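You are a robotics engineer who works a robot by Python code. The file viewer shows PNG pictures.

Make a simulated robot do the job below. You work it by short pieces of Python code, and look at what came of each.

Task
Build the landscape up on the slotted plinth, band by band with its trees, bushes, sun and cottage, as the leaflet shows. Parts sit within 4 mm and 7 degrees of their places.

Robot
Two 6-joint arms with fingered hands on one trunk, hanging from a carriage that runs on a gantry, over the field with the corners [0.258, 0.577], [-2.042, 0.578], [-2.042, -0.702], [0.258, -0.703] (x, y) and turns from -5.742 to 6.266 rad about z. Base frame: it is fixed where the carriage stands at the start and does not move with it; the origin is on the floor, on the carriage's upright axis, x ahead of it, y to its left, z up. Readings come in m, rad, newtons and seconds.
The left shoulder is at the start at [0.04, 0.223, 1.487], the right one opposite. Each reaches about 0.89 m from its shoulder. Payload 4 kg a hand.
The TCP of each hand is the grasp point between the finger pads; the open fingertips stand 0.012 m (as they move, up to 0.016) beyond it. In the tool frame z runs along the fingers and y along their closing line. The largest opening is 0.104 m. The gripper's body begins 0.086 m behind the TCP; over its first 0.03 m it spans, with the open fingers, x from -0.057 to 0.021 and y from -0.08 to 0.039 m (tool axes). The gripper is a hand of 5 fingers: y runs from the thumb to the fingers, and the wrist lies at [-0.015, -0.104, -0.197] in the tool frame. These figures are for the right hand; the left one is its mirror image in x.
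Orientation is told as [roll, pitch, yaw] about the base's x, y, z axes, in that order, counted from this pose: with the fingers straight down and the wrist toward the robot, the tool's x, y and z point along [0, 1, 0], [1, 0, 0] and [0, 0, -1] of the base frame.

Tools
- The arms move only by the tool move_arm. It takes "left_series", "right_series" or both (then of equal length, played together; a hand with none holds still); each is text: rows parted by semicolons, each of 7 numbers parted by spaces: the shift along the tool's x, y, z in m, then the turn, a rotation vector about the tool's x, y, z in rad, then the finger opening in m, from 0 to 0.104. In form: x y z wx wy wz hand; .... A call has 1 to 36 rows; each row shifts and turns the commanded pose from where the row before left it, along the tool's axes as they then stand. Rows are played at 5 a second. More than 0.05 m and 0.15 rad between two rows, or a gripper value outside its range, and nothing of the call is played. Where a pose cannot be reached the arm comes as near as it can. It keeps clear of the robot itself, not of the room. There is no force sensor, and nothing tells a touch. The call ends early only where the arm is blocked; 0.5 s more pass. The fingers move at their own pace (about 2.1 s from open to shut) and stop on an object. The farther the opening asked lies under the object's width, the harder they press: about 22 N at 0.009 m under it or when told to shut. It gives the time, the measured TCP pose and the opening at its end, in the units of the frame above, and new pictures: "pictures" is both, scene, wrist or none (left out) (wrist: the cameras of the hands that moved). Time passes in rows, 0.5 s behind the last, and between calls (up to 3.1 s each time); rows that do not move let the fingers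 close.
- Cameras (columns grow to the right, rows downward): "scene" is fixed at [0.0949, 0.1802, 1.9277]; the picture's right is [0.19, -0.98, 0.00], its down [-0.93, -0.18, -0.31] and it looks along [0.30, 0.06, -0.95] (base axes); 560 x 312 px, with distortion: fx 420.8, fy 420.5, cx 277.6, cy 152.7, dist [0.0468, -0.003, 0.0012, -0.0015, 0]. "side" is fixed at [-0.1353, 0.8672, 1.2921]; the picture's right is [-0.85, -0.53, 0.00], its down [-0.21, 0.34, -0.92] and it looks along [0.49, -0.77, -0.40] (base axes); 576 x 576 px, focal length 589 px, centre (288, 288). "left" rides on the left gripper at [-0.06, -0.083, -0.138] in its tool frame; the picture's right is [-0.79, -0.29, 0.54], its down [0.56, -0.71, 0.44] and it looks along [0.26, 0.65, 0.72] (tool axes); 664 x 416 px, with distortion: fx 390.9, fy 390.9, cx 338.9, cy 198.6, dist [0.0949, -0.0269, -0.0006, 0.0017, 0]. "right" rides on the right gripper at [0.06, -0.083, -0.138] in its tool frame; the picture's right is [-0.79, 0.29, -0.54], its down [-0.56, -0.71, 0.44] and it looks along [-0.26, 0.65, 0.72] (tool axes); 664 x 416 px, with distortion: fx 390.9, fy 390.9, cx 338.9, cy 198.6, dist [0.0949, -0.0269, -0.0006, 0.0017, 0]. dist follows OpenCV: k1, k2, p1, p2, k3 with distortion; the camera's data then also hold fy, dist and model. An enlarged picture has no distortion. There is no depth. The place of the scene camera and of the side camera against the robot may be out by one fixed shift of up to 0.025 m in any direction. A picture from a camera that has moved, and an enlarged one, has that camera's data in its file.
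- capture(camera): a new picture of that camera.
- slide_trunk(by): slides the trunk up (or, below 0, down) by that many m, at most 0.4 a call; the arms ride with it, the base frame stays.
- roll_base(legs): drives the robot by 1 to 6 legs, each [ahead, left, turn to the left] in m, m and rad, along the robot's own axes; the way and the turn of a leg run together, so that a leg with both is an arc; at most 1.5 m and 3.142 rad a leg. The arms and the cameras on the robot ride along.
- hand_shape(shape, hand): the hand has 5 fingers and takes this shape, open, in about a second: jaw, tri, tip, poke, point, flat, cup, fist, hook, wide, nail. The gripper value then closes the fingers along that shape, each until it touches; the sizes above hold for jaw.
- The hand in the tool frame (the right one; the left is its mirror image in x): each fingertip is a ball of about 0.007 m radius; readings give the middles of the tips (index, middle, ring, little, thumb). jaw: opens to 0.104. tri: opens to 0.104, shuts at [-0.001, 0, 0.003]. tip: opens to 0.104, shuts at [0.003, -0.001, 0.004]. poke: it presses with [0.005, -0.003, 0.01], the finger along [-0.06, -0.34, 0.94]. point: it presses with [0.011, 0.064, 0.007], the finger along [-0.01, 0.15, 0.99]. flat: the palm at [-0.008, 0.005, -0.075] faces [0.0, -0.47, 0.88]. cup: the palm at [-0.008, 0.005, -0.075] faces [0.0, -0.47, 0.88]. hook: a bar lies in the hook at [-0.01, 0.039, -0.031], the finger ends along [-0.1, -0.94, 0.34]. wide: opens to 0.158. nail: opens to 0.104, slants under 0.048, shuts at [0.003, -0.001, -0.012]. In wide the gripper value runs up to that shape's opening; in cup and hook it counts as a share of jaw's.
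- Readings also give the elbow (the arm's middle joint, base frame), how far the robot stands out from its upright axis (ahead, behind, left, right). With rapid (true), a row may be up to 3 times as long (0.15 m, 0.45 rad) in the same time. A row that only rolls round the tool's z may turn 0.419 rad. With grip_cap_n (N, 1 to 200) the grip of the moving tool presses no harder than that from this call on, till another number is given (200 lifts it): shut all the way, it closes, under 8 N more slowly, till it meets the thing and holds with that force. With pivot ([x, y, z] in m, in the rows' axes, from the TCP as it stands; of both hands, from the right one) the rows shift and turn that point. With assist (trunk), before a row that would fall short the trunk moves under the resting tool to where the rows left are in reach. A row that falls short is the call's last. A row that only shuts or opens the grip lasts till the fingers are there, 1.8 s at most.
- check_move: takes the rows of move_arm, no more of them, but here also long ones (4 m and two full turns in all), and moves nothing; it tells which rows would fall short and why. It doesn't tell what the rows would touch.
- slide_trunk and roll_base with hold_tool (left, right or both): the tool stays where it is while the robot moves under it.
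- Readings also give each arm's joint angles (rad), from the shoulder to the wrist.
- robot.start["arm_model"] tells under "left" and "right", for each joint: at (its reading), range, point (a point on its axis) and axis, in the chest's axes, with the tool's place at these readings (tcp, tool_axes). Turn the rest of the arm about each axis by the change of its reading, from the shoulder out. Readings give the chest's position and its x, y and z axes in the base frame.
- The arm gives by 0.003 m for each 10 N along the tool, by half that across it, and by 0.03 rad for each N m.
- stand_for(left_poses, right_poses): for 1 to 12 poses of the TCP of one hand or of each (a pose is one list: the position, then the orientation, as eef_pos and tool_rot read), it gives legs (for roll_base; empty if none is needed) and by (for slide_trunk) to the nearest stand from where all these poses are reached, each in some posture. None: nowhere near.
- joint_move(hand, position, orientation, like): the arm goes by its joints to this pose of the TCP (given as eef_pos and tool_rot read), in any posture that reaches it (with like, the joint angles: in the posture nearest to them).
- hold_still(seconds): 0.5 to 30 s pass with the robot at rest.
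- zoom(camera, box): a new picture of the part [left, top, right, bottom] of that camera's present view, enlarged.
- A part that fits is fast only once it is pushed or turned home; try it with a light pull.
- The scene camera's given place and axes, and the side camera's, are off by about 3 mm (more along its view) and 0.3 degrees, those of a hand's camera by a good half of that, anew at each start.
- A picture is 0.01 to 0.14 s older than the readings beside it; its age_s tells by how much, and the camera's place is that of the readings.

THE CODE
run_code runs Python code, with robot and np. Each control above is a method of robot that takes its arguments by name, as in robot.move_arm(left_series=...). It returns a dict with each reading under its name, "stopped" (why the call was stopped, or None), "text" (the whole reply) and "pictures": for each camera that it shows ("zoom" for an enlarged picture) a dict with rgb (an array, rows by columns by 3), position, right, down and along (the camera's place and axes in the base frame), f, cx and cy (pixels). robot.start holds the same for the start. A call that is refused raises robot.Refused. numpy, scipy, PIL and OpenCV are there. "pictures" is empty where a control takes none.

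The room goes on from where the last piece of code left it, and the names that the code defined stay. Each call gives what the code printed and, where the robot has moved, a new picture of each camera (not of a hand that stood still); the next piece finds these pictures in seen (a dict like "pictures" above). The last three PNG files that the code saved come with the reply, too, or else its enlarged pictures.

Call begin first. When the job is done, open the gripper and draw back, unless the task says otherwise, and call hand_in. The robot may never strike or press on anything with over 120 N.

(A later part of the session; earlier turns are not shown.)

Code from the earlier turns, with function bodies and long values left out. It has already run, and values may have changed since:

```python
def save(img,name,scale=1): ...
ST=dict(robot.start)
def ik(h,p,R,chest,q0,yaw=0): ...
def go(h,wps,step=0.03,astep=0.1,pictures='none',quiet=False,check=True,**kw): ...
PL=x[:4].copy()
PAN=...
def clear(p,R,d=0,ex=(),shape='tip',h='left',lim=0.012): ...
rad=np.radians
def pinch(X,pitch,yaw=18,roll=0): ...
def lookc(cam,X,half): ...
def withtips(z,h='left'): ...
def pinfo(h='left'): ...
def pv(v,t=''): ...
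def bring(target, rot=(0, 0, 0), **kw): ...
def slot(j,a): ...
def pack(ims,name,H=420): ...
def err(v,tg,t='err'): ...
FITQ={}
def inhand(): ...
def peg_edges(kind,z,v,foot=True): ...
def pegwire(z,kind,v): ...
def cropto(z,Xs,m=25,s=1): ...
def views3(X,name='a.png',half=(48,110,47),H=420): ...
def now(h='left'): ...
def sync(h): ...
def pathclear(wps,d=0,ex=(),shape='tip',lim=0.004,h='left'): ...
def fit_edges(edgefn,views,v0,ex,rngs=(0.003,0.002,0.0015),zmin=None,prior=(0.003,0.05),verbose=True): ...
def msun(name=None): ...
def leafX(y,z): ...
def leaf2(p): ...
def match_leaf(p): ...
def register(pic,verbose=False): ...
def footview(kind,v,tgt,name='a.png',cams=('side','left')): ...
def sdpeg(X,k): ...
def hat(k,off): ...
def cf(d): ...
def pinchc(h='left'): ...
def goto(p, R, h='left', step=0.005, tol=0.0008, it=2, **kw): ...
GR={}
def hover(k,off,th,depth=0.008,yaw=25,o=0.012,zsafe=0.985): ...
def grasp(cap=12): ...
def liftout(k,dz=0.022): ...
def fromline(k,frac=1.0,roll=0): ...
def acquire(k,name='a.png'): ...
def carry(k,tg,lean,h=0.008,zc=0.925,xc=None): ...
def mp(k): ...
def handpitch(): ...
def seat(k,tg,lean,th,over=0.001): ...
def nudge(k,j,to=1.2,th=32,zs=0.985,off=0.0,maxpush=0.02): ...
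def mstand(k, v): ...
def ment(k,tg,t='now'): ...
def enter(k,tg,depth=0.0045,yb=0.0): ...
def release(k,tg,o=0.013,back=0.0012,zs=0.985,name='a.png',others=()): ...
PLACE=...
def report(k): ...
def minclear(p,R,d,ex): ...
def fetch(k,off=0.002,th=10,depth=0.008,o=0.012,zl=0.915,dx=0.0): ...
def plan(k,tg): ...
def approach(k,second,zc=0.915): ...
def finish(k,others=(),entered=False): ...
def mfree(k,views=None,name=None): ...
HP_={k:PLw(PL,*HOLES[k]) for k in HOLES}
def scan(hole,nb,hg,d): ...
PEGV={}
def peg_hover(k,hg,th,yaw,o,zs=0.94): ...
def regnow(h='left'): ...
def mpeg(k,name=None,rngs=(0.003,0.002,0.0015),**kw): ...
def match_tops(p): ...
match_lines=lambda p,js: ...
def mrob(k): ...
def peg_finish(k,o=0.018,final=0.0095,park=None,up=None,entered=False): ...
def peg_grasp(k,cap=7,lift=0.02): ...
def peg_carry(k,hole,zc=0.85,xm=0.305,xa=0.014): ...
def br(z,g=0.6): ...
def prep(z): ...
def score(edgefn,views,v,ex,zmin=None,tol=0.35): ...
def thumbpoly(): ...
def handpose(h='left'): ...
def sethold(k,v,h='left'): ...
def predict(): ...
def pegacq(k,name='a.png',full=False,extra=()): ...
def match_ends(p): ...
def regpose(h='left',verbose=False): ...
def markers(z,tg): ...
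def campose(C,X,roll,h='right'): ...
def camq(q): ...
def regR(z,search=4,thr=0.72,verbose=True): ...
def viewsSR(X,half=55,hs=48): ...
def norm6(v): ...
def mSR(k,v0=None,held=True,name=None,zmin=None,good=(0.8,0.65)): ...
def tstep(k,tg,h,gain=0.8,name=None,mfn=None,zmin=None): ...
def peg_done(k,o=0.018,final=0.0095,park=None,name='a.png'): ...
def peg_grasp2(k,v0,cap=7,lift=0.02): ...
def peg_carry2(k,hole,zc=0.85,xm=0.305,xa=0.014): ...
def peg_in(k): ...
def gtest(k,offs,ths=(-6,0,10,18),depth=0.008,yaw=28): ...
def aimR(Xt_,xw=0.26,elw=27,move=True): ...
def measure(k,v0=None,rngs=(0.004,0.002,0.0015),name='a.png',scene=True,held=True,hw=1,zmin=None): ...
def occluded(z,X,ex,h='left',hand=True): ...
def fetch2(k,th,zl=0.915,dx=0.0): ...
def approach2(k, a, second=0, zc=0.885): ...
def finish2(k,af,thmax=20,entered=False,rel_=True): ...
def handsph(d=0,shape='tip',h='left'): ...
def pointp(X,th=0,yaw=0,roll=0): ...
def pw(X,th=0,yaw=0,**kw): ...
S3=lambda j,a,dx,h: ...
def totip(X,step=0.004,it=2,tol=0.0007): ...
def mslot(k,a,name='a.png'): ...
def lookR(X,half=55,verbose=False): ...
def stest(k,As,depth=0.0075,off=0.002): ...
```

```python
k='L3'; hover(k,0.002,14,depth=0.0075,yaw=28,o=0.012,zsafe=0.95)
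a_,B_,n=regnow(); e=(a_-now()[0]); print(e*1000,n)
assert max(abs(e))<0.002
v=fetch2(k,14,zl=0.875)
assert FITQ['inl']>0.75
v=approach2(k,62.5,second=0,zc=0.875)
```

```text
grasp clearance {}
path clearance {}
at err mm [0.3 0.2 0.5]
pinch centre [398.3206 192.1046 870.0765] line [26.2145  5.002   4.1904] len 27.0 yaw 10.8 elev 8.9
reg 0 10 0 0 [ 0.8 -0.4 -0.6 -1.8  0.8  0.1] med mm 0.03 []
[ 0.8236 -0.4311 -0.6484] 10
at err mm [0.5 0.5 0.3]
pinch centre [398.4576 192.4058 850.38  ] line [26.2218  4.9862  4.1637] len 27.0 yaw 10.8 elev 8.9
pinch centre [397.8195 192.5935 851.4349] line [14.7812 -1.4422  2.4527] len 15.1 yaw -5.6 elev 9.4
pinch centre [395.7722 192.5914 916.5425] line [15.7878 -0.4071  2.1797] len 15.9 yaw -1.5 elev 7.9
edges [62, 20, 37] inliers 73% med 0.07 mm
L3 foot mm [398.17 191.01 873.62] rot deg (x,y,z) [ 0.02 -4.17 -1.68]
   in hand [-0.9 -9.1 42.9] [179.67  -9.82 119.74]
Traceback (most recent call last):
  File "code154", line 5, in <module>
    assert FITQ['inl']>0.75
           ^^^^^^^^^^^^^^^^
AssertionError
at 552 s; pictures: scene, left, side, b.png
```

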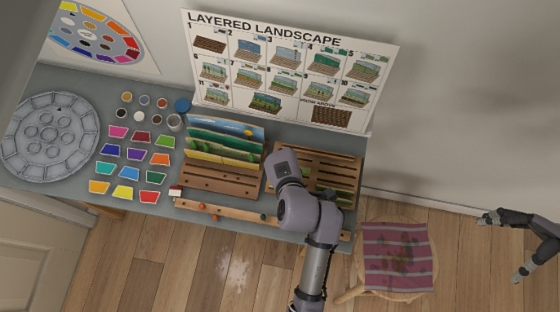

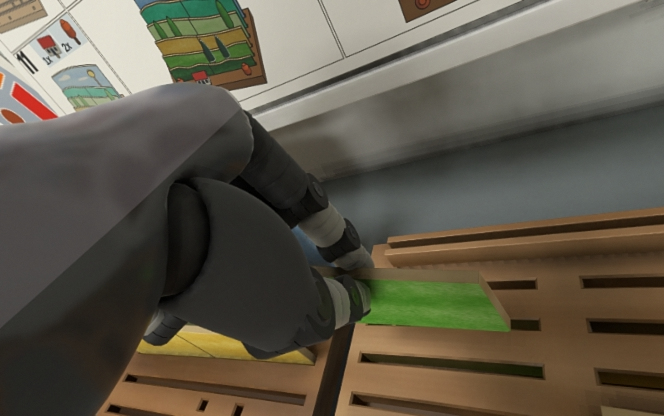

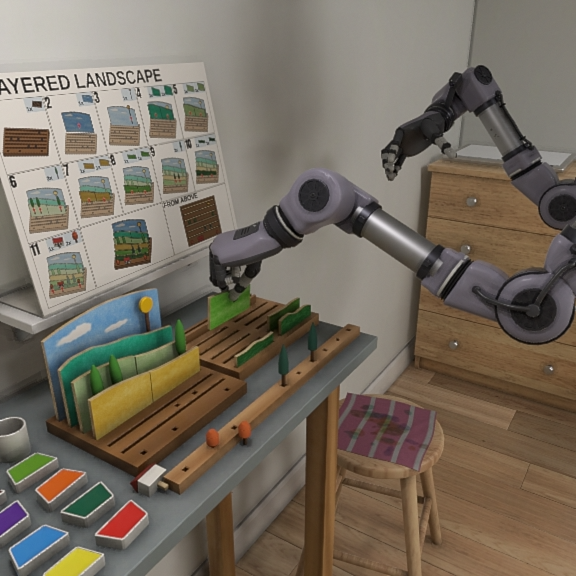

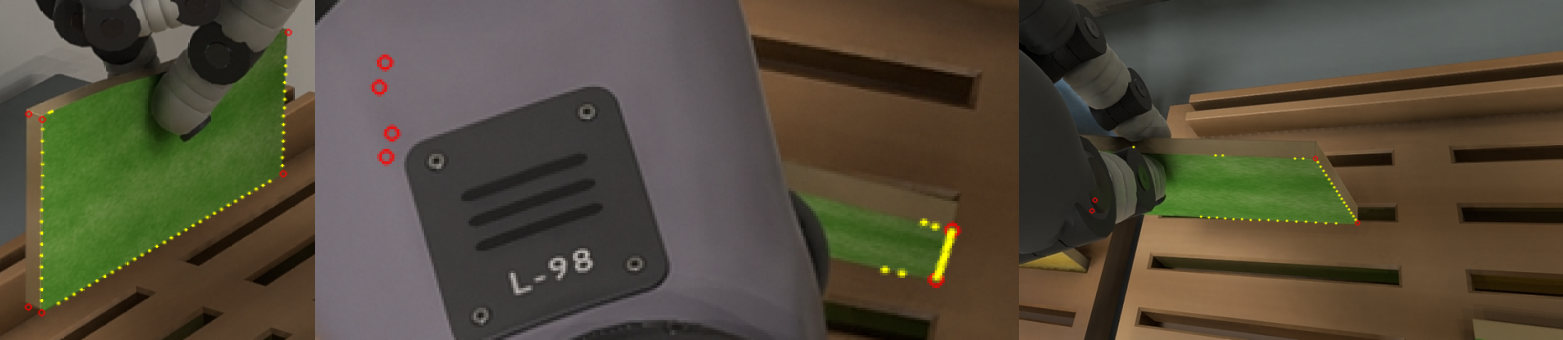

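```python
v=approach2(k,62.5,second=0,zc=0.875)
```

```text
entry lean 4.5, hand pitch 9.8 -> 29.8 (clear 1.0)
path clearance {}
pinch centre [360.4994 423.9179 873.2   ] line [14.1797  1.3854  3.1727] len 14.6 yaw 5.6 elev 12.6
pred foot mm [362.33 422.53 832.86] rot deg (x,y,z) [ 0.2  -4.32  0.07]
edges [61, 29, 50, 34] inliers 95% med 0.05 mm
L3 foot mm [362.3  421.05 830.92] rot deg (x,y,z) [-0.45 -4.76  2.12]
err mm [ 0.31 -2.35  8.12] deg [-0.45 -4.76  1.98]
   in hand [ -2.  -10.3  44.8] [179.54  -9.39 117.66]
  servo mm [-0.66 -1.01  7.16] deg [-0.48 -5.11  0.77] inl 0.97
  servo mm [-0.53  0.48  5.64] deg [-0.48 -4.91  0.4 ] inl 0.97
entry lean 5.0, hand pitch 9.4 -> 30.4 (clear 0.5)
  servo mm [-0.43 -0.48  4.48] deg [-0.49 -4.87  0.42] inl 0.96
  servo mm [ 1.73 -1.08  3.12] deg [-1.16 -6.46  2.7 ] inl 0.94
  servo mm [0.1  1.09 0.87] deg [-0.36 -6.43  0.84] inl 0.95
  servo mm [-0.16  0.25  1.1 ] deg [-0.5  -6.47  0.48] inl 0.95
   in hand [-3.5 -9.3 45.7] [179.48  -7.81 114.9 ]
{}
edges [62, 30, 51, 39] inliers 95% med 0.05 mm
L3 foot mm [369.85 423.63 823.88] rot deg (x,y,z) [-0.51 -6.48  0.64]
err mm [-0.14  0.23  1.08] deg [-0.51 -6.48  0.5 ]
at 561 s; pictures: scene, left, side, a.png
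```

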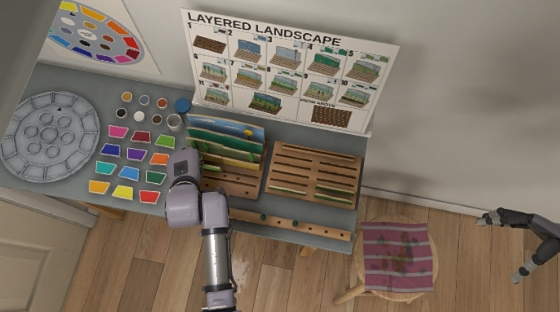

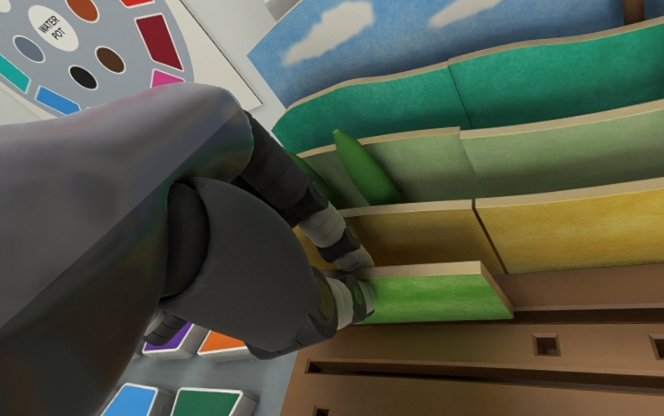

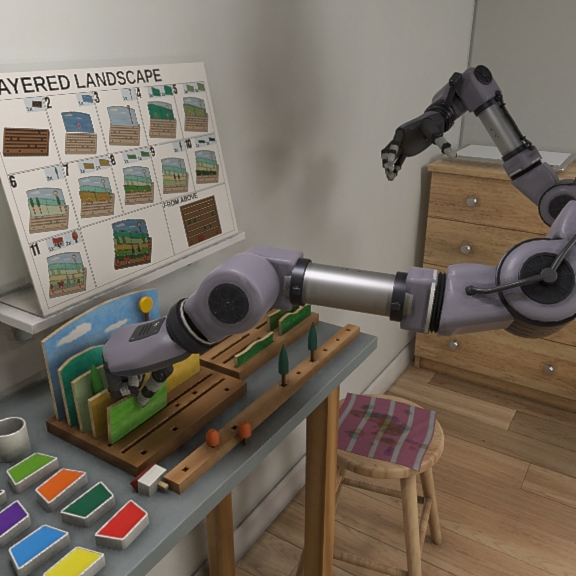

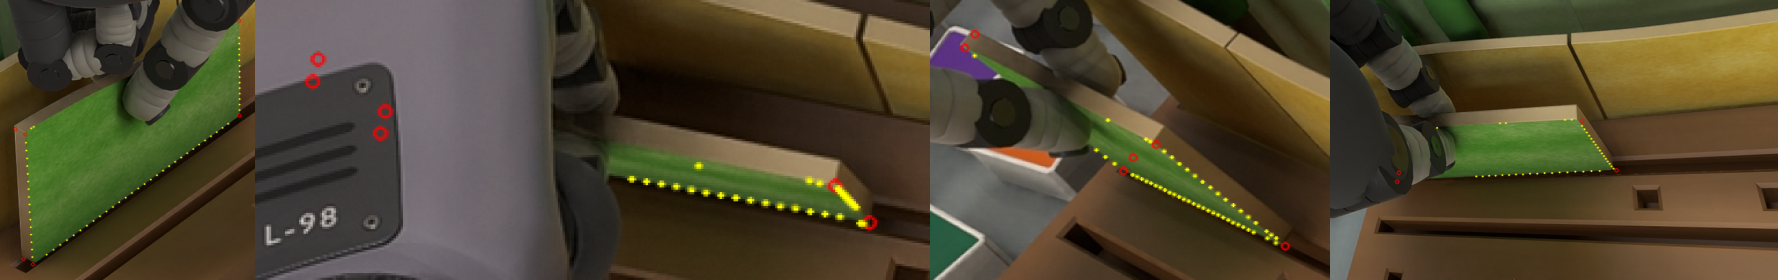

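```python
w=finish2('L3',59.4,thmax=23)
```

```text
entered mm [ 0.24 -0.42 -4.87] deg [-0.28 -5.64 -0.04]
inl 0.99 [27, 11, 17, 20]
   in hand [-3.5 -9.3 43.3] [179.62  -8.51 115.41]
extra pitch 14.3 clear {'R3': (3.5, 'index')}
seated mm [  0.35  -0.9  -10.06] deg [-0.93 -1.38 -0.1 ]
inl 0.97 [20, 16, 19, 18]
left t=565.6 pos [0.3692 0.4305 0.8559] rpy [-0.168 -0.365  0.472] open 0.0003 | meas-cmd mm [-1.6 -2.6  2.5] mrad [1.8 1.3 1.4]
pinch centre [371.8334 429.722  852.232 ] line [24.9052  5.3013  9.8957] len 27.3 yaw 12.0 elev 21.2
path clearance {'R3': (-1.4, 'index')}
L3 free (inl 0.96 [29, 33, 33]) mm [  0.21   0.51 -11.05] deg [-0.12 -0.16  0.01]
at 572 s; pictures: scene, left, side, a.png
```

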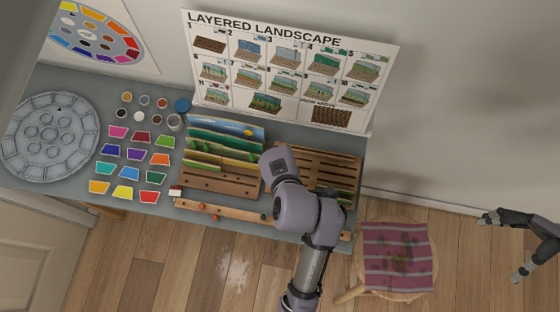

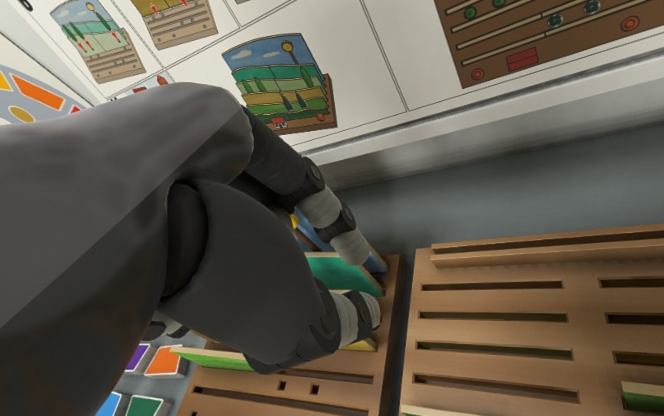

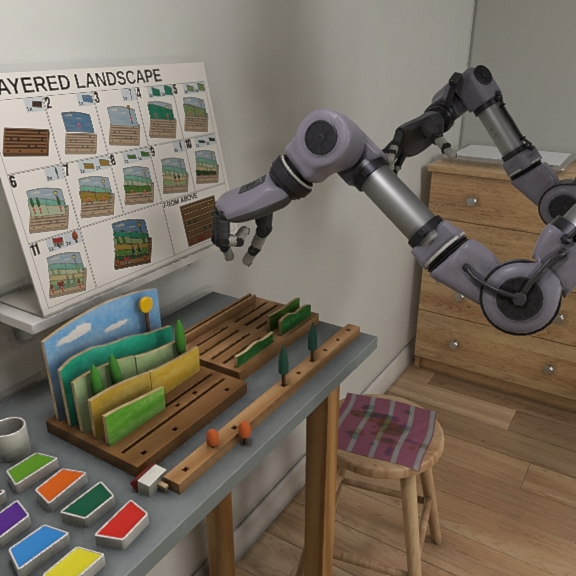

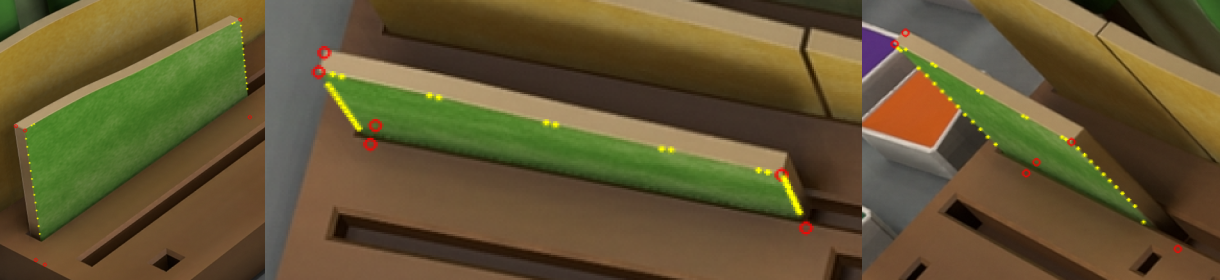

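```python
k='R4'
for th in (-6,0,6,12):
    X=np.array([PAN[k][0]+0.0008,PAN[k][1]+0.002,PL[2]+hat(k,0.002)-0.0075]); p,R=pinch(X,th,28); print(th,cf(clear(p,R,2.5,ex=[k],lim=0.008)))
hover(k,0.002,-3,depth=0.0075,yaw=28,o=0.010,zsafe=0.95)
a_,B_,n=regnow(); print((a_-now()[0])*1000,n)
X=GR['X']+[0,0,0.012]; pack([withtips(lookc('side',X,48)),withtips(lookc('left',X,110))],'a.png',400)
```

```text
-6 {'R5': (2.4, 'thumb')}
0 {'R5': (1.3, 'thumb')}
6 {'R5': (0.0, 'thumb')}
12 {'R5': (-1.8, 'thumb')}
grasp clearance {'R5': (0.6, 'thumb')}
path clearance {}
at err mm [-0.6 -0.  -0.1]
pinch centre [372.6281  68.497  861.2947] line [24.4817  5.7781 -2.4659] len 25.3 yaw 13.3 elev -5.6
no registration
[-0. -0.  0.] 0
at 577 s; pictures: scene, left, side, a.png
```

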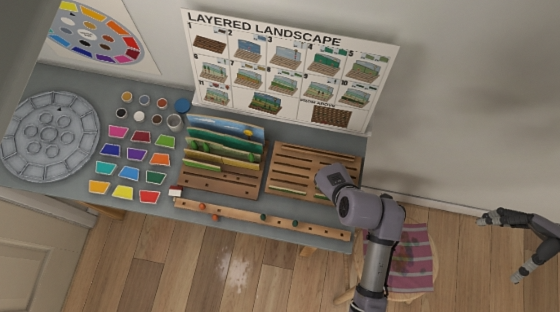

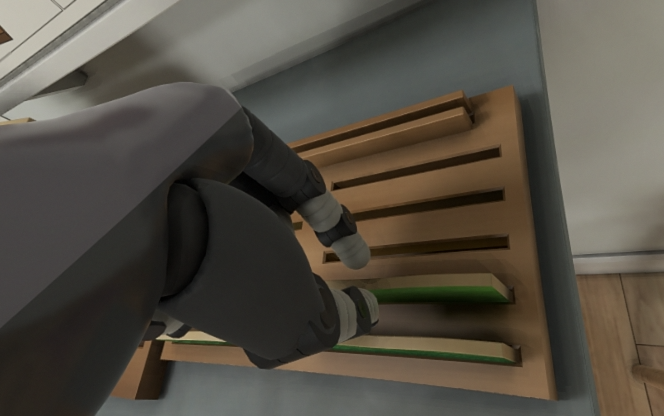

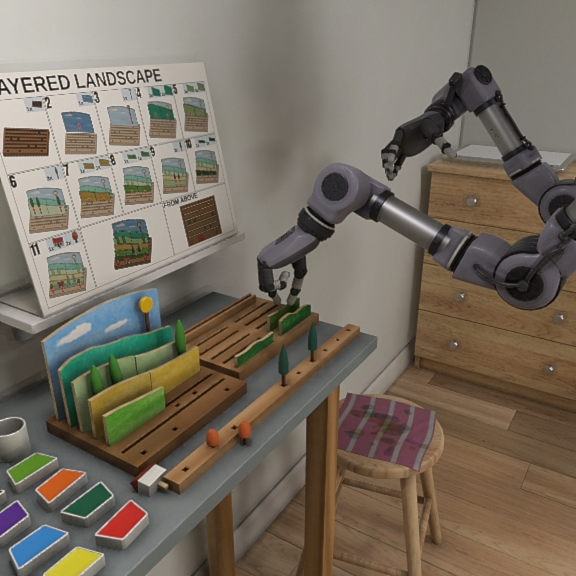

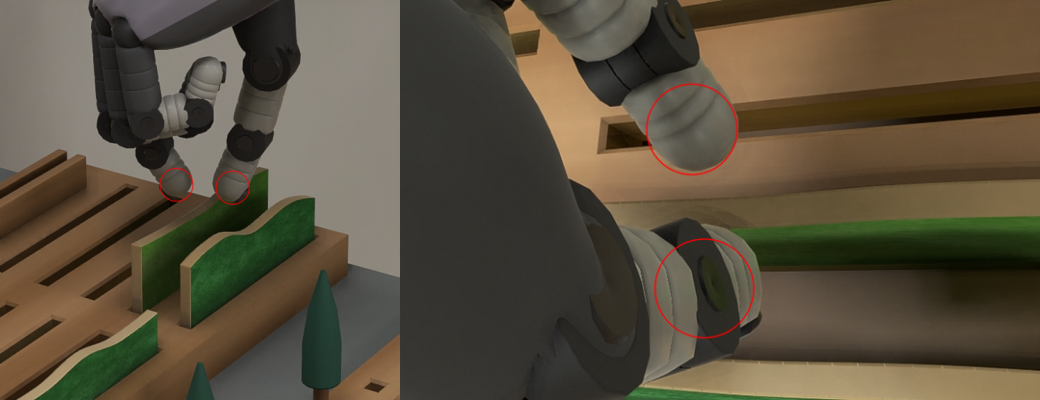

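```python
goto(GR['p']+[0.002,0,0.018],GR['R']); pinfo()
GR['p']=GR['p']+[0.0012,0,0]
v=fetch2(k,-3,zl=0.875,dx=0.0008)
```

```text
at err mm [-0.8  0.7  0.6]
pinch centre [374.4213  69.1708 860.5555] line [24.4796  5.8088 -2.4136] len 25.3 yaw 13.3 elev -5.5
at err mm [ 0.4 -0.8  0.2]
pinch centre [375.6319  67.7637 842.0854] line [24.4791  5.8041 -2.4303] len 25.3 yaw 13.3 elev -5.5
pinch centre [376.0218  68.6007 842.4014] line [16.0066 -2.0345 -1.7491] len 16.2 yaw -7.2 elev -6.2
pinch centre [374.7093  67.4849 907.4288] line [15.3491 -0.3741 -0.2148] len 15.4 yaw -1.4 elev -0.8
edges [57, 0, 38] inliers 80% med 0.05 mm
R4 foot mm [377.72  65.6  874.73] rot deg (x,y,z) [-2.43 -5.82 -0.63]
   in hand [-4.  -3.1 35. ] [177.64  -1.98 118.8 ]
at 585 s; pictures: scene, left, side, b.png
```

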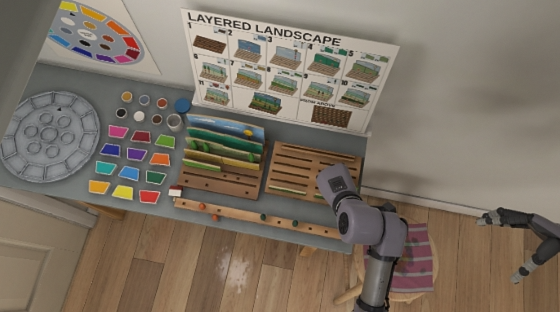

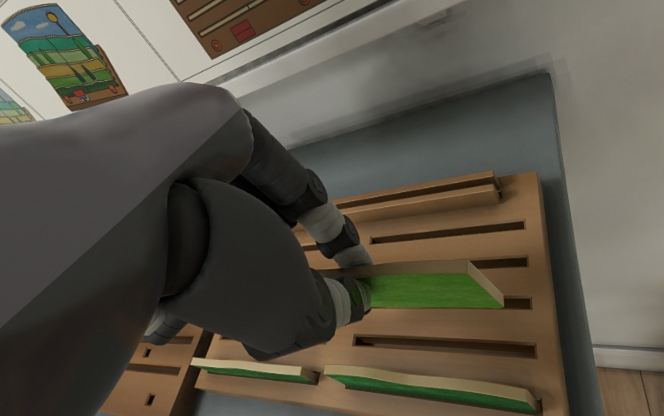

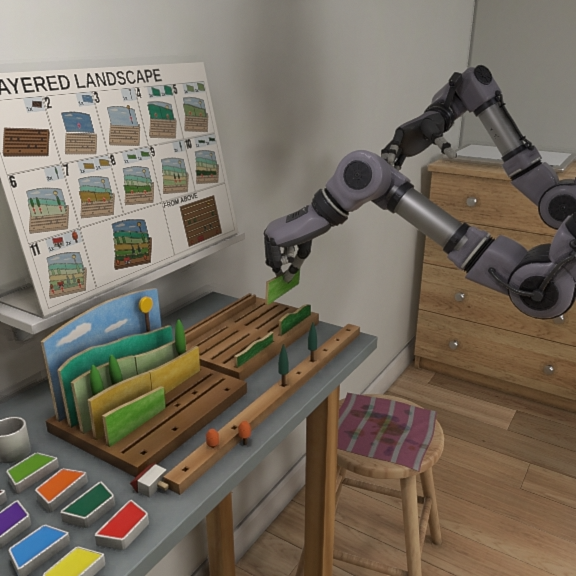

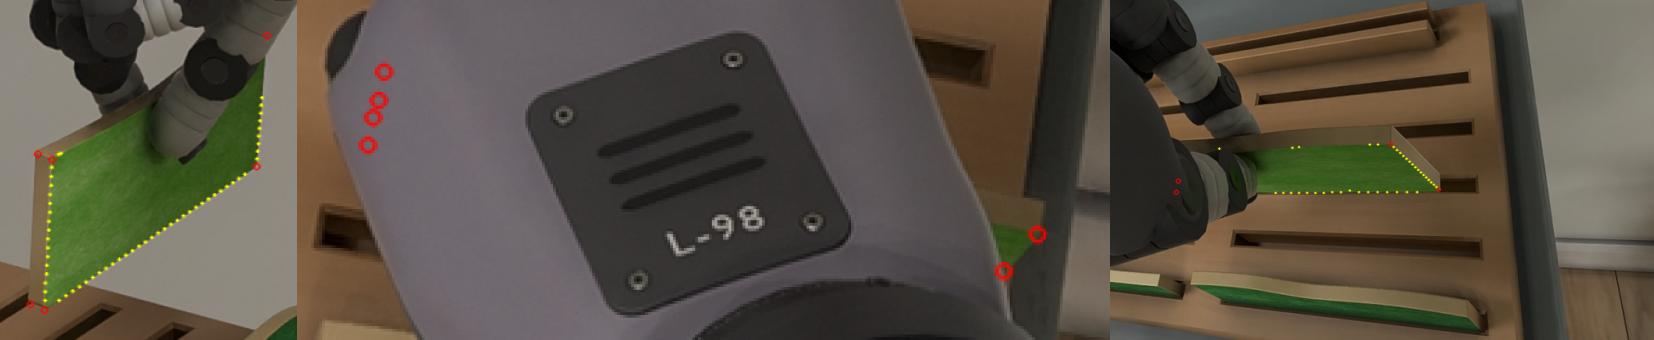

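```python
v=approach2(k,159.7,second=1,zc=0.875)
```

```text
entry lean 6.0, hand pitch 2.2 -> 23.2 (clear -0.3)
path clearance {}
pinch centre [359.8993 324.2268 863.2955] line [15.3071  1.6277 -0.3213] len 15.4 yaw 6.1 elev -1.2
pred foot mm [363.12 324.36 831.4 ] rot deg (x,y,z) [ 0.12 -5.95 -0.11]
edges [58, 24, 47, 36] inliers 81% med 0.07 mm
R4 foot mm [362.31 322.61 830.23] rot deg (x,y,z) [-0.38 -5.12  2.98]
err mm [ 0.08 -1.59  7.43] deg [-0.38 -5.12  2.84]
   in hand [-5.1 -4.8 35.9] [177.56  -2.93 115.75]
  servo mm [-0.24 -0.54  6.27] deg [-0.34 -5.1   0.46] inl 0.81
entry lean 4.5, hand pitch 3.2 -> 24.2 (clear 0.7)
  servo mm [-0.42 -0.97  3.95] deg [ 0.03 -5.55  0.35] inl 0.87
  servo mm [-0.34  0.1   4.8 ] deg [ 0.05 -5.69  0.45] inl 0.80
  servo mm [0.64 0.07 3.55] deg [-0.12 -5.56  0.36] inl 0.83
  servo mm [-0.42  0.1   2.31] deg [ 0.04 -5.28  0.41] inl 0.91
   in hand [-4.9 -4.7 36.2] [177.36  -3.03 115.88]
{}
edges [60, 25, 47, 36] inliers 85% med 0.08 mm
R4 foot mm [369.93 326.14 825.  ] rot deg (x,y,z) [ 0.   -5.29  0.53]
err mm [-0.3  -0.06  2.2 ] deg [ 0.   -5.29  0.39]
at 593 s; pictures: scene, left, side, a.png
```

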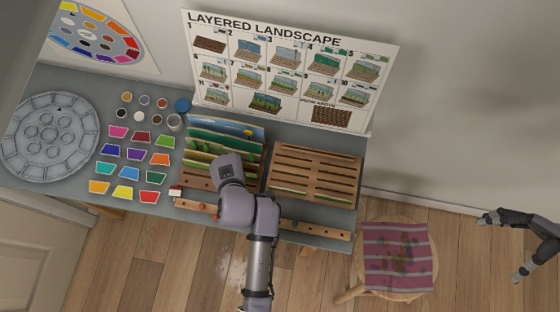

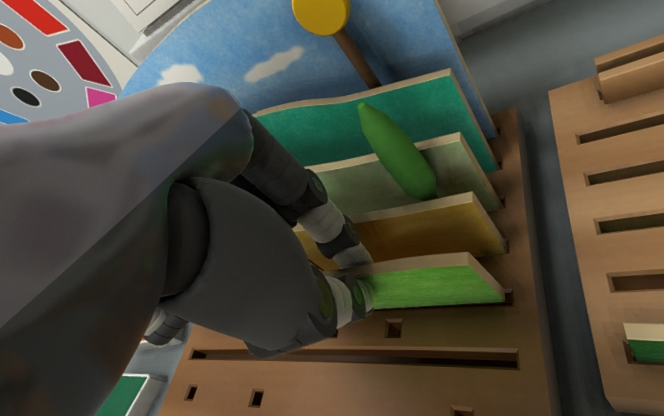

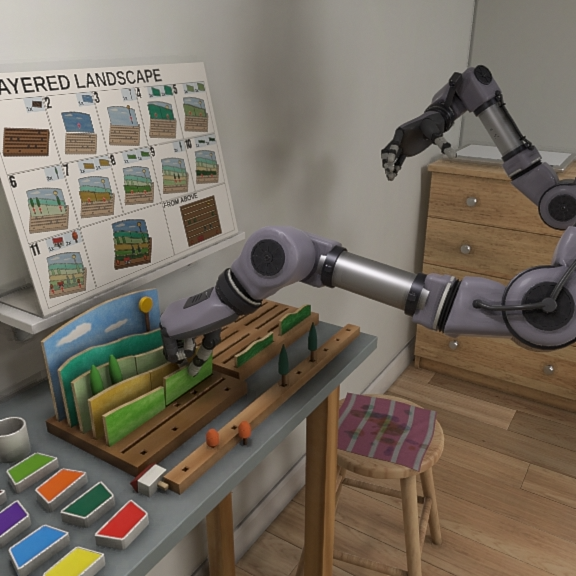

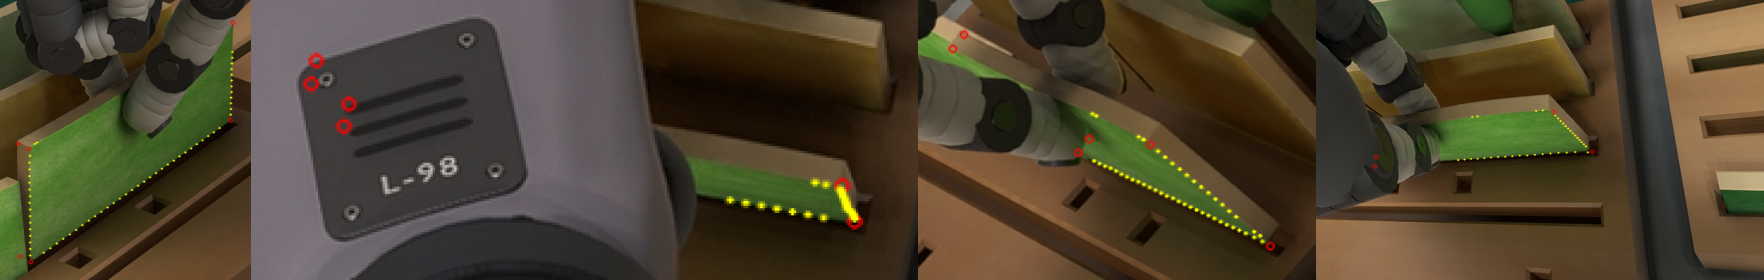

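```python
w=finish2('R4',160,thmax=20)
```

```text
entered mm [-0.14  0.88 -5.84] deg [-0.04 -7.01  0.01]
inl 0.81 [24, 15, 16, 17]
   in hand [-5.3 -3.7 35. ] [177.28  -1.23 116.17]
extra pitch 18.7 clear {'L4': (3.8, 'index')}
seated mm [  0.29   1.54 -10.88] deg [ 0.54 -0.37  0.96]
inl 0.88 [14, 15, 20, 16]
left t=597.2 pos [0.3688 0.3277 0.8443] rpy [-0.12  -0.335  0.488] open 0.0006 | meas-cmd mm [-1.9 -3.7  0.6] mrad [-1.2 -3.   0.9]
pinch centre [370.9728 327.5566 842.8628] line [25.8923  5.3734  8.298 ] len 27.7 yaw 11.7 elev 17.4
path clearance {'L4': (-1.1, 'index')}
R4 free (inl 0.96 [19, 34, 31]) mm [ -0.09   0.13 -10.92] deg [-0.22  2.47  0.06]
at 603 s; pictures: scene, left, side, a.png
```

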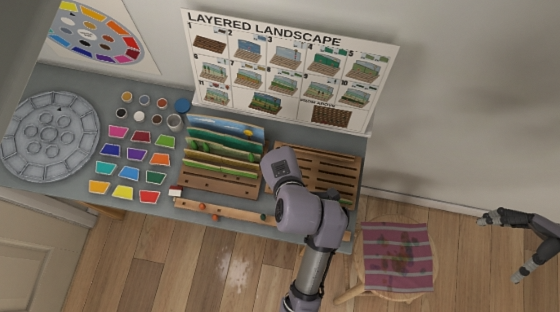

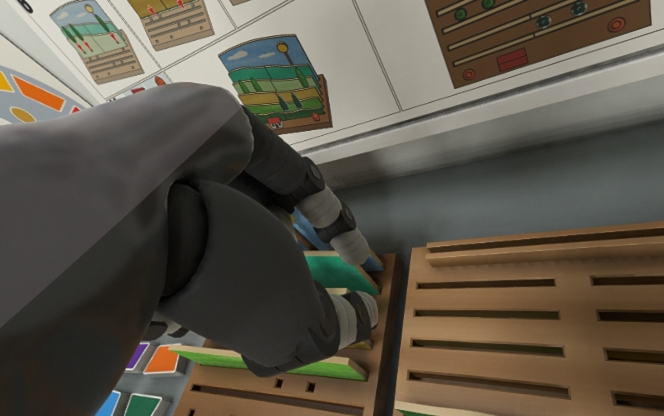

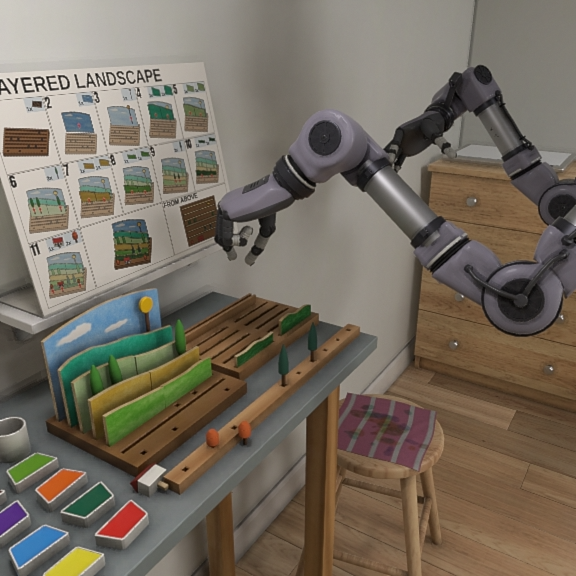

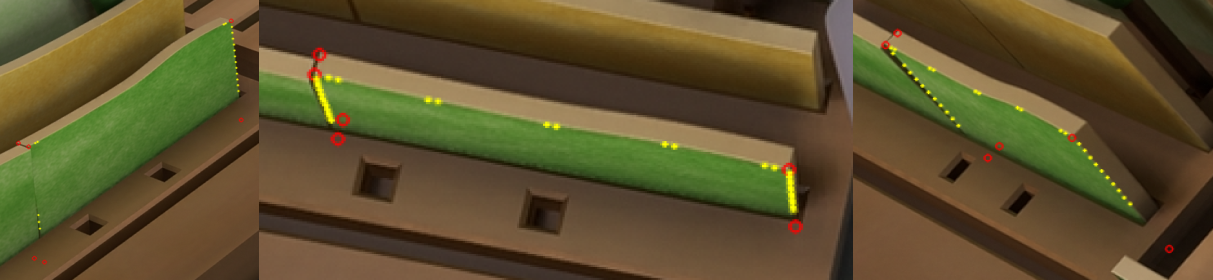

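```python
for k in ('firA','firB'):
    w=mSR(k,PEGV[k],held=False,zmin=0.821,name='b.png'); pv(w,k); PEGV[k]=w
ch=np.array(ST['chest position']); q0=np.array(ST['left_joint angles'])
for X,ex in (([0.265,0.238,0.866],'firA'),([0.265,0.238,0.94],'firA'),([0.265,0.154,0.866],'firB'),(HP_['fir2']+[0,0,0.048],'x'),(HP_['fir1']+[0,0,0.048],'x')):
  for th,yaw in ((5,22),(10,22),(10,45)):
    p,R=pinch(X,th,yaw); q,e,m,sv=ik('left',p,R,ch,q0); print(th,yaw,np.round(X,3),np.round(q,2),'%.4f %.2f'%(e,m),cf(clear(p,R,9,[ex])))
```

```text
fit [60, 47] [63, 51] reg 6 [-0.6  2.6 -1.9]
firA foot mm [264.8  237.8  807.97] rot deg (x,y,z) [0.26 0.17 0.  ]
   fit [60, 55] [63, 63] reg 6 [-0.6  2.6 -1.9]
firB foot mm [265.23 153.64 807.92] rot deg (x,y,z) [0.02 0.05 0.  ]
5 22 [0.265 0.238 0.866] [-0.05  0.64  0.    1.92  0.27 -1.18  0.64] 0.0000 0.59 {}
10 22 [0.265 0.238 0.866] [-0.12  0.67  0.    1.94  0.23 -1.05  0.72] 0.0000 0.58 {}
10 45 [0.265 0.238 0.866] [-0.02  0.48  0.    1.9  -0.06 -1.3   0.98] 0.0000 0.61 {}
5 22 [0.265 0.238 0.94 ] [-0.01  0.81  0.    2.06  0.4  -1.33  0.75] 0.0000 0.45 {}
10 22 [0.265 0.238 0.94 ] [-0.11  0.86  0.    2.09  0.35 -1.18  0.85] 0.0000 0.42 {}
10 45 [0.265 0.238 0.94 ] [ 0.05  0.59  0.    2.05  0.05 -1.51  0.99] 0.0000 0.46 {}
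5 22 [0.265 0.154 0.866] [ 0.01  0.31  0.    2.01  0.02 -1.34  0.5 ] 0.0000 0.51 {}
10 22 [0.265 0.154 0.866] [-0.05  0.32  0.    2.03 -0.01 -1.22  0.55] 0.0000 0.48 {}
10 45 [0.265 0.154 0.866] [ 0.03  0.16  0.    1.96 -0.32 -1.37  0.84] 0.0000 0.55 {}
5 22 [0.358 0.328 0.871] [ 0.35  0.62  0.    1.4   0.41 -1.08  0.32] 0.0000 0.93 {'L4': (11.1, 'index')}
10 22 [0.358 0.328 0.871] [ 0.28  0.64  0.    1.45  0.41 -0.96  0.38] 0.0000 1.04 {}
10 45 [0.358 0.328 0.871] [ 0.33  0.53  0.    1.42  0.07 -1.12  0.81] 0.0000 0.89 {}
5 22 [0.358 0.364 0.871] [ 0.39  0.67  0.    1.3   0.48 -1.03  0.25] 0.0000 0.98 {'L4': (9.1, 'index'), 'R3': (10.2, 'index'), 'R4': (11.1, 'index')}
10 22 [0.358 0.364 0.871] [ 0.31  0.69  0.    1.35  0.5  -0.91  0.31] 0.0000 1.09 {'L4': (10.4, 'index'), 'R3': (11.3, 'index')}
10 45 [0.358 0.364 0.871] [ 0.35  0.59  0.    1.33  0.15 -1.06  0.77] 0.0000 0.95 {'L3': (11.7, 'index'), 'R3': (11.9, 'index'), 'R4': (11.4, 'index')}
at 603 s; pictures: b.png
```

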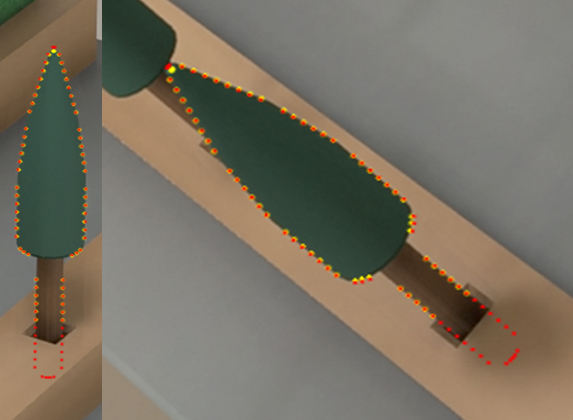

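```python
peg_hover('firA',0.059,8,25,0.024); a_,B_,n=regnow(); print((a_-now()[0])*1000,n)
X=GR['X']; pack([withtips(lookc('side',X,48)),withtips(lookR(X)),withtips(lookc('left',X,110))],'a.png',340)
```

```text
path clearance {}
at err mm [0.2 0.1 0.4]
at err mm [0.1 0.6 1.6]
pinch centre [264.4479 237.0191 867.4822] line [36.7223 10.7329  4.8968] len 38.6 yaw 16.3 elev 7.3
want [264.9832 237.5377 866.9675]
no registration
[-0. -0.  0.] 0
at 611 s; pictures: scene, left, side, a.png
```

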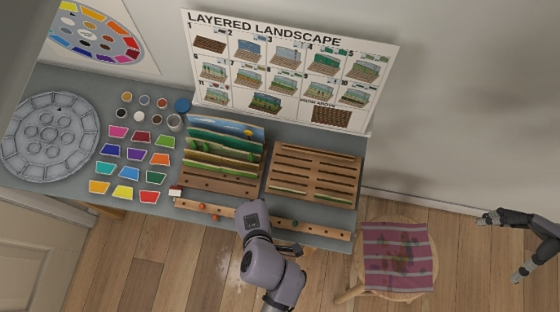

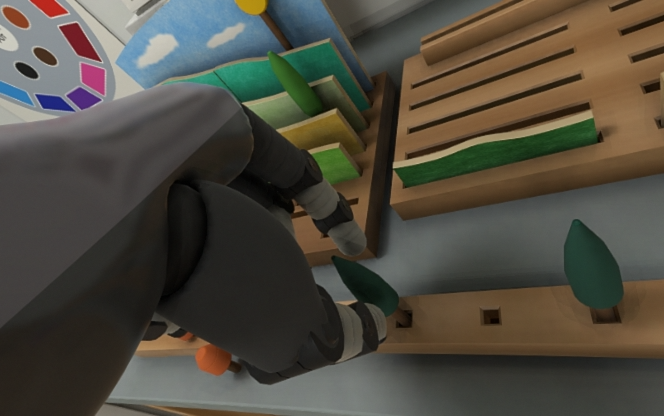

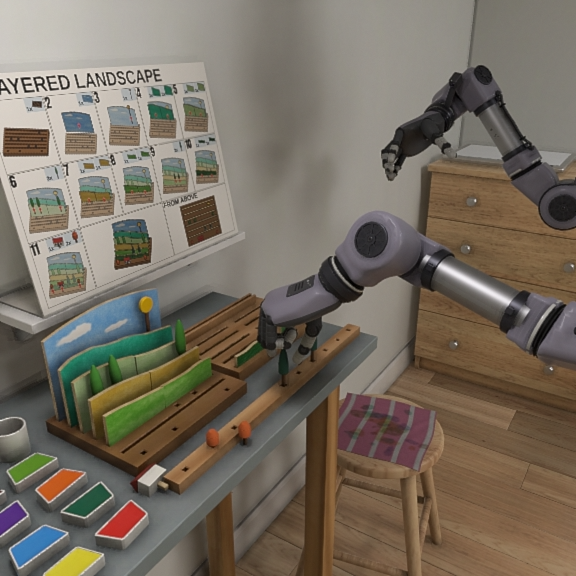

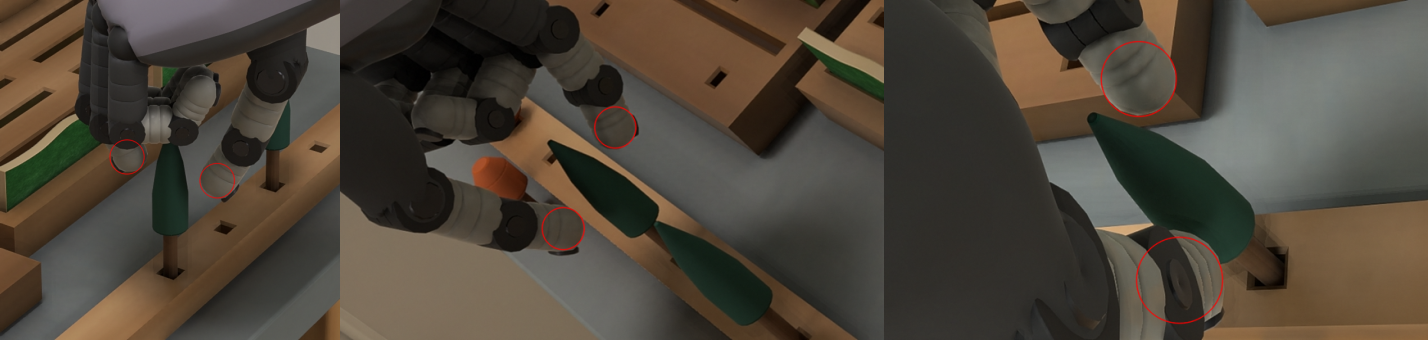

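```python
v=peg_grasp2('firA',PEGV['firA'])
```

```text
pinch centre [265.3768 238.5371 868.2339] line [20.5277  2.1585  2.201 ] len 20.8 yaw 6.0 elev 6.1
   fit [45, 43] [50, 48] reg 6 [-0.2 -0.6 -0.1]
firA foot mm [266.9  237.45 828.53] rot deg (x,y,z) [-0.69 -1.75  0.  ]
   in hand [-0.1 -5.4 62.3] [179.38  -6.23 115.07]
at 614 s; pictures: scene, left, side, b.png
```

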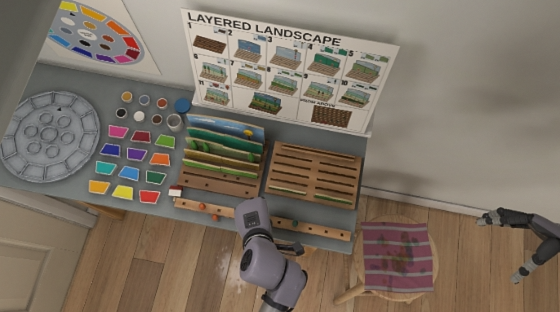

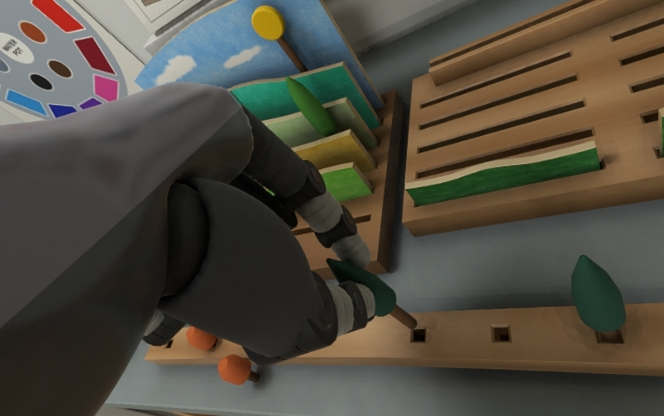

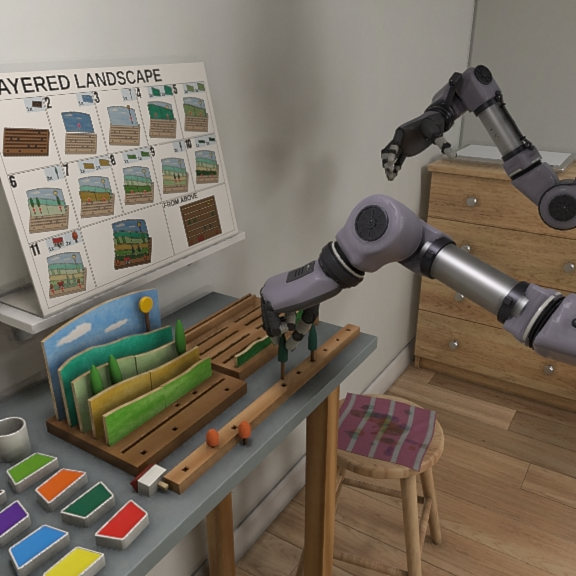

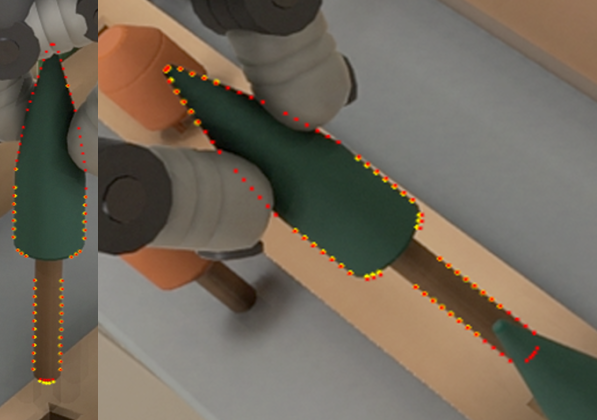

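```python
v=peg_carry2('firA','fir2',zc=0.845); tg=HP_['fir2']
if FITQ['inl']>0.65:
    if max(abs(np.degrees(v[3:5])))>1.2:
        go('left',[bring(tg+[0,0,0.006],(0,0,0),n=3,step=0.004),dict(n=1)],quiet=True); v=mSR('firA'); err(v,tg); inhand()
    v=peg_in('firA')
```

```text
path clearance {}
   fit [47, 51] [53, 62] reg 4 [-0.1 -2.   1.5]
err mm [-1.18 -0.46  8.42] deg [-0.65 -2.19 -0.14]
   in hand [-2.2 -4.6 61.6] [178.74  -4.03 115.03]
   fit [50, 51] [55, 62] reg 4 [-0.2 -0.2  0. ]
err mm [0.67 0.7  5.59] deg [-0.17 -0.33 -0.14]
   in hand [-2.1 -4.4 61.6] [178.57  -3.91 115.06]
   fit [51, 51] [56, 62] reg 4 [-0.  -0.6  0.5]
err mm [ 0.06 -0.71  3.05] deg [-0.14 -0.33 -0.14]
   in hand [-2.2 -4.6 61.5] [178.62  -3.94 114.99]
   fit [46, 49] [51, 61] reg 4 [-0.   0.  -0.3]
err mm [ 0.08 -0.26  1.43] deg [-0.08 -0.27 -0.14]
   in hand [-2.2 -4.5 61.8] [178.65  -3.93 114.99]
   fit [40, 43] [41, 50] reg 3 [ 0.  -0.7  0.5]
err mm [ 0.17  0.03 -6.04] deg [-0.8  -0.4  -0.14]
   in hand [-2.9 -5.2 60.9] [177.98  -3.81 115.03]
at 621 s; pictures: scene, left, side, a.png
```

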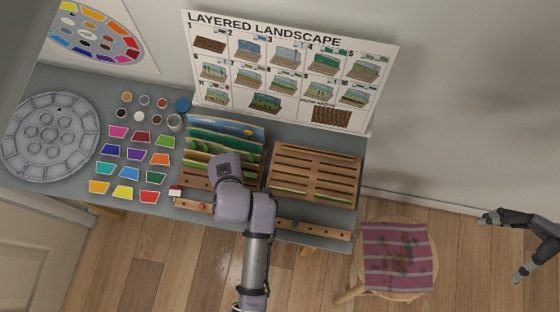

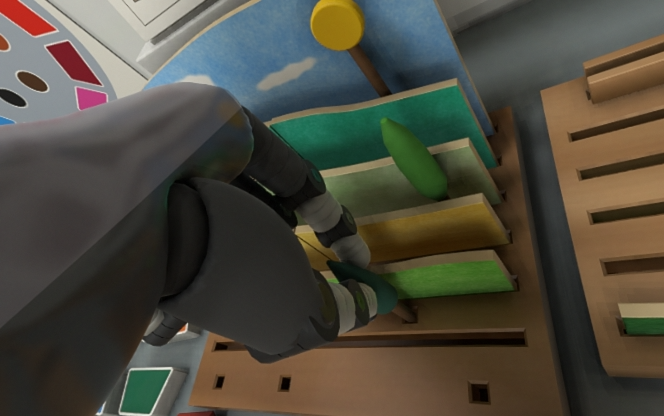

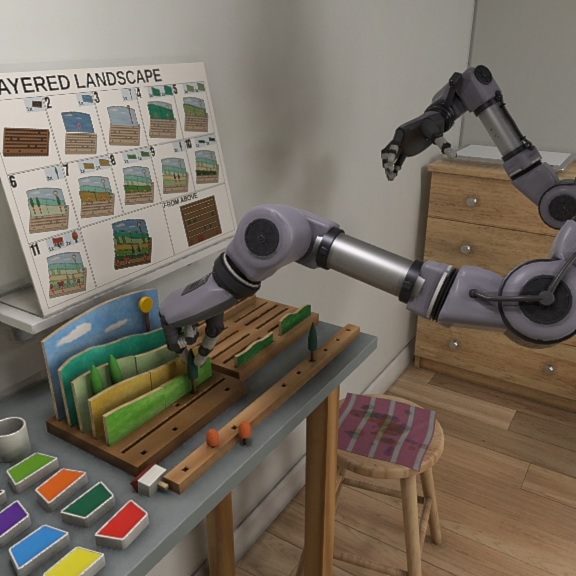

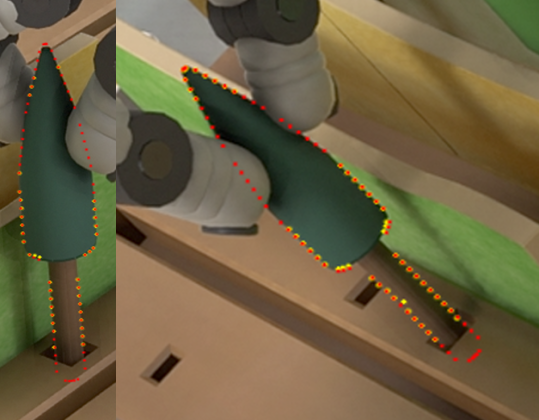

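```python
peg_done('firA',o=0.020,park=[0.33,0.17,0.96],name='b.png')
peg_hover('firB',0.059,10,25,0.024)
X=GR['X']; pack([withtips(lookc('side',X,48)),withtips(lookR(X)),withtips(lookc('left',X,110))],'a.png',340)
```

```text
pinch centre [356.0995 326.4076 871.9716] line [33.6292  7.8712  1.2883] len 34.6 yaw 13.2 elev 2.1
path clearance {'firA': (3.3, 'thumb')}
   fit [57, 40] [63, 45] reg 3 [ 0.2  2.1 -1.2]
firA free mm [  0.42   0.13 -10.79] deg [-1.27 -3.07 -0.14]
path clearance {}
at err mm [-0.1 -0.2 -0.4]
at err mm [ 0.8 -0.4  0. ]
pinch centre [265.3556 152.0946 866.8823] line [37.2739  9.2802  5.9738] len 38.9 yaw 14.0 elev 8.8
want [265.2754 153.615  866.9205]
at 633 s; pictures: scene, left, side, b.png, a.png
```

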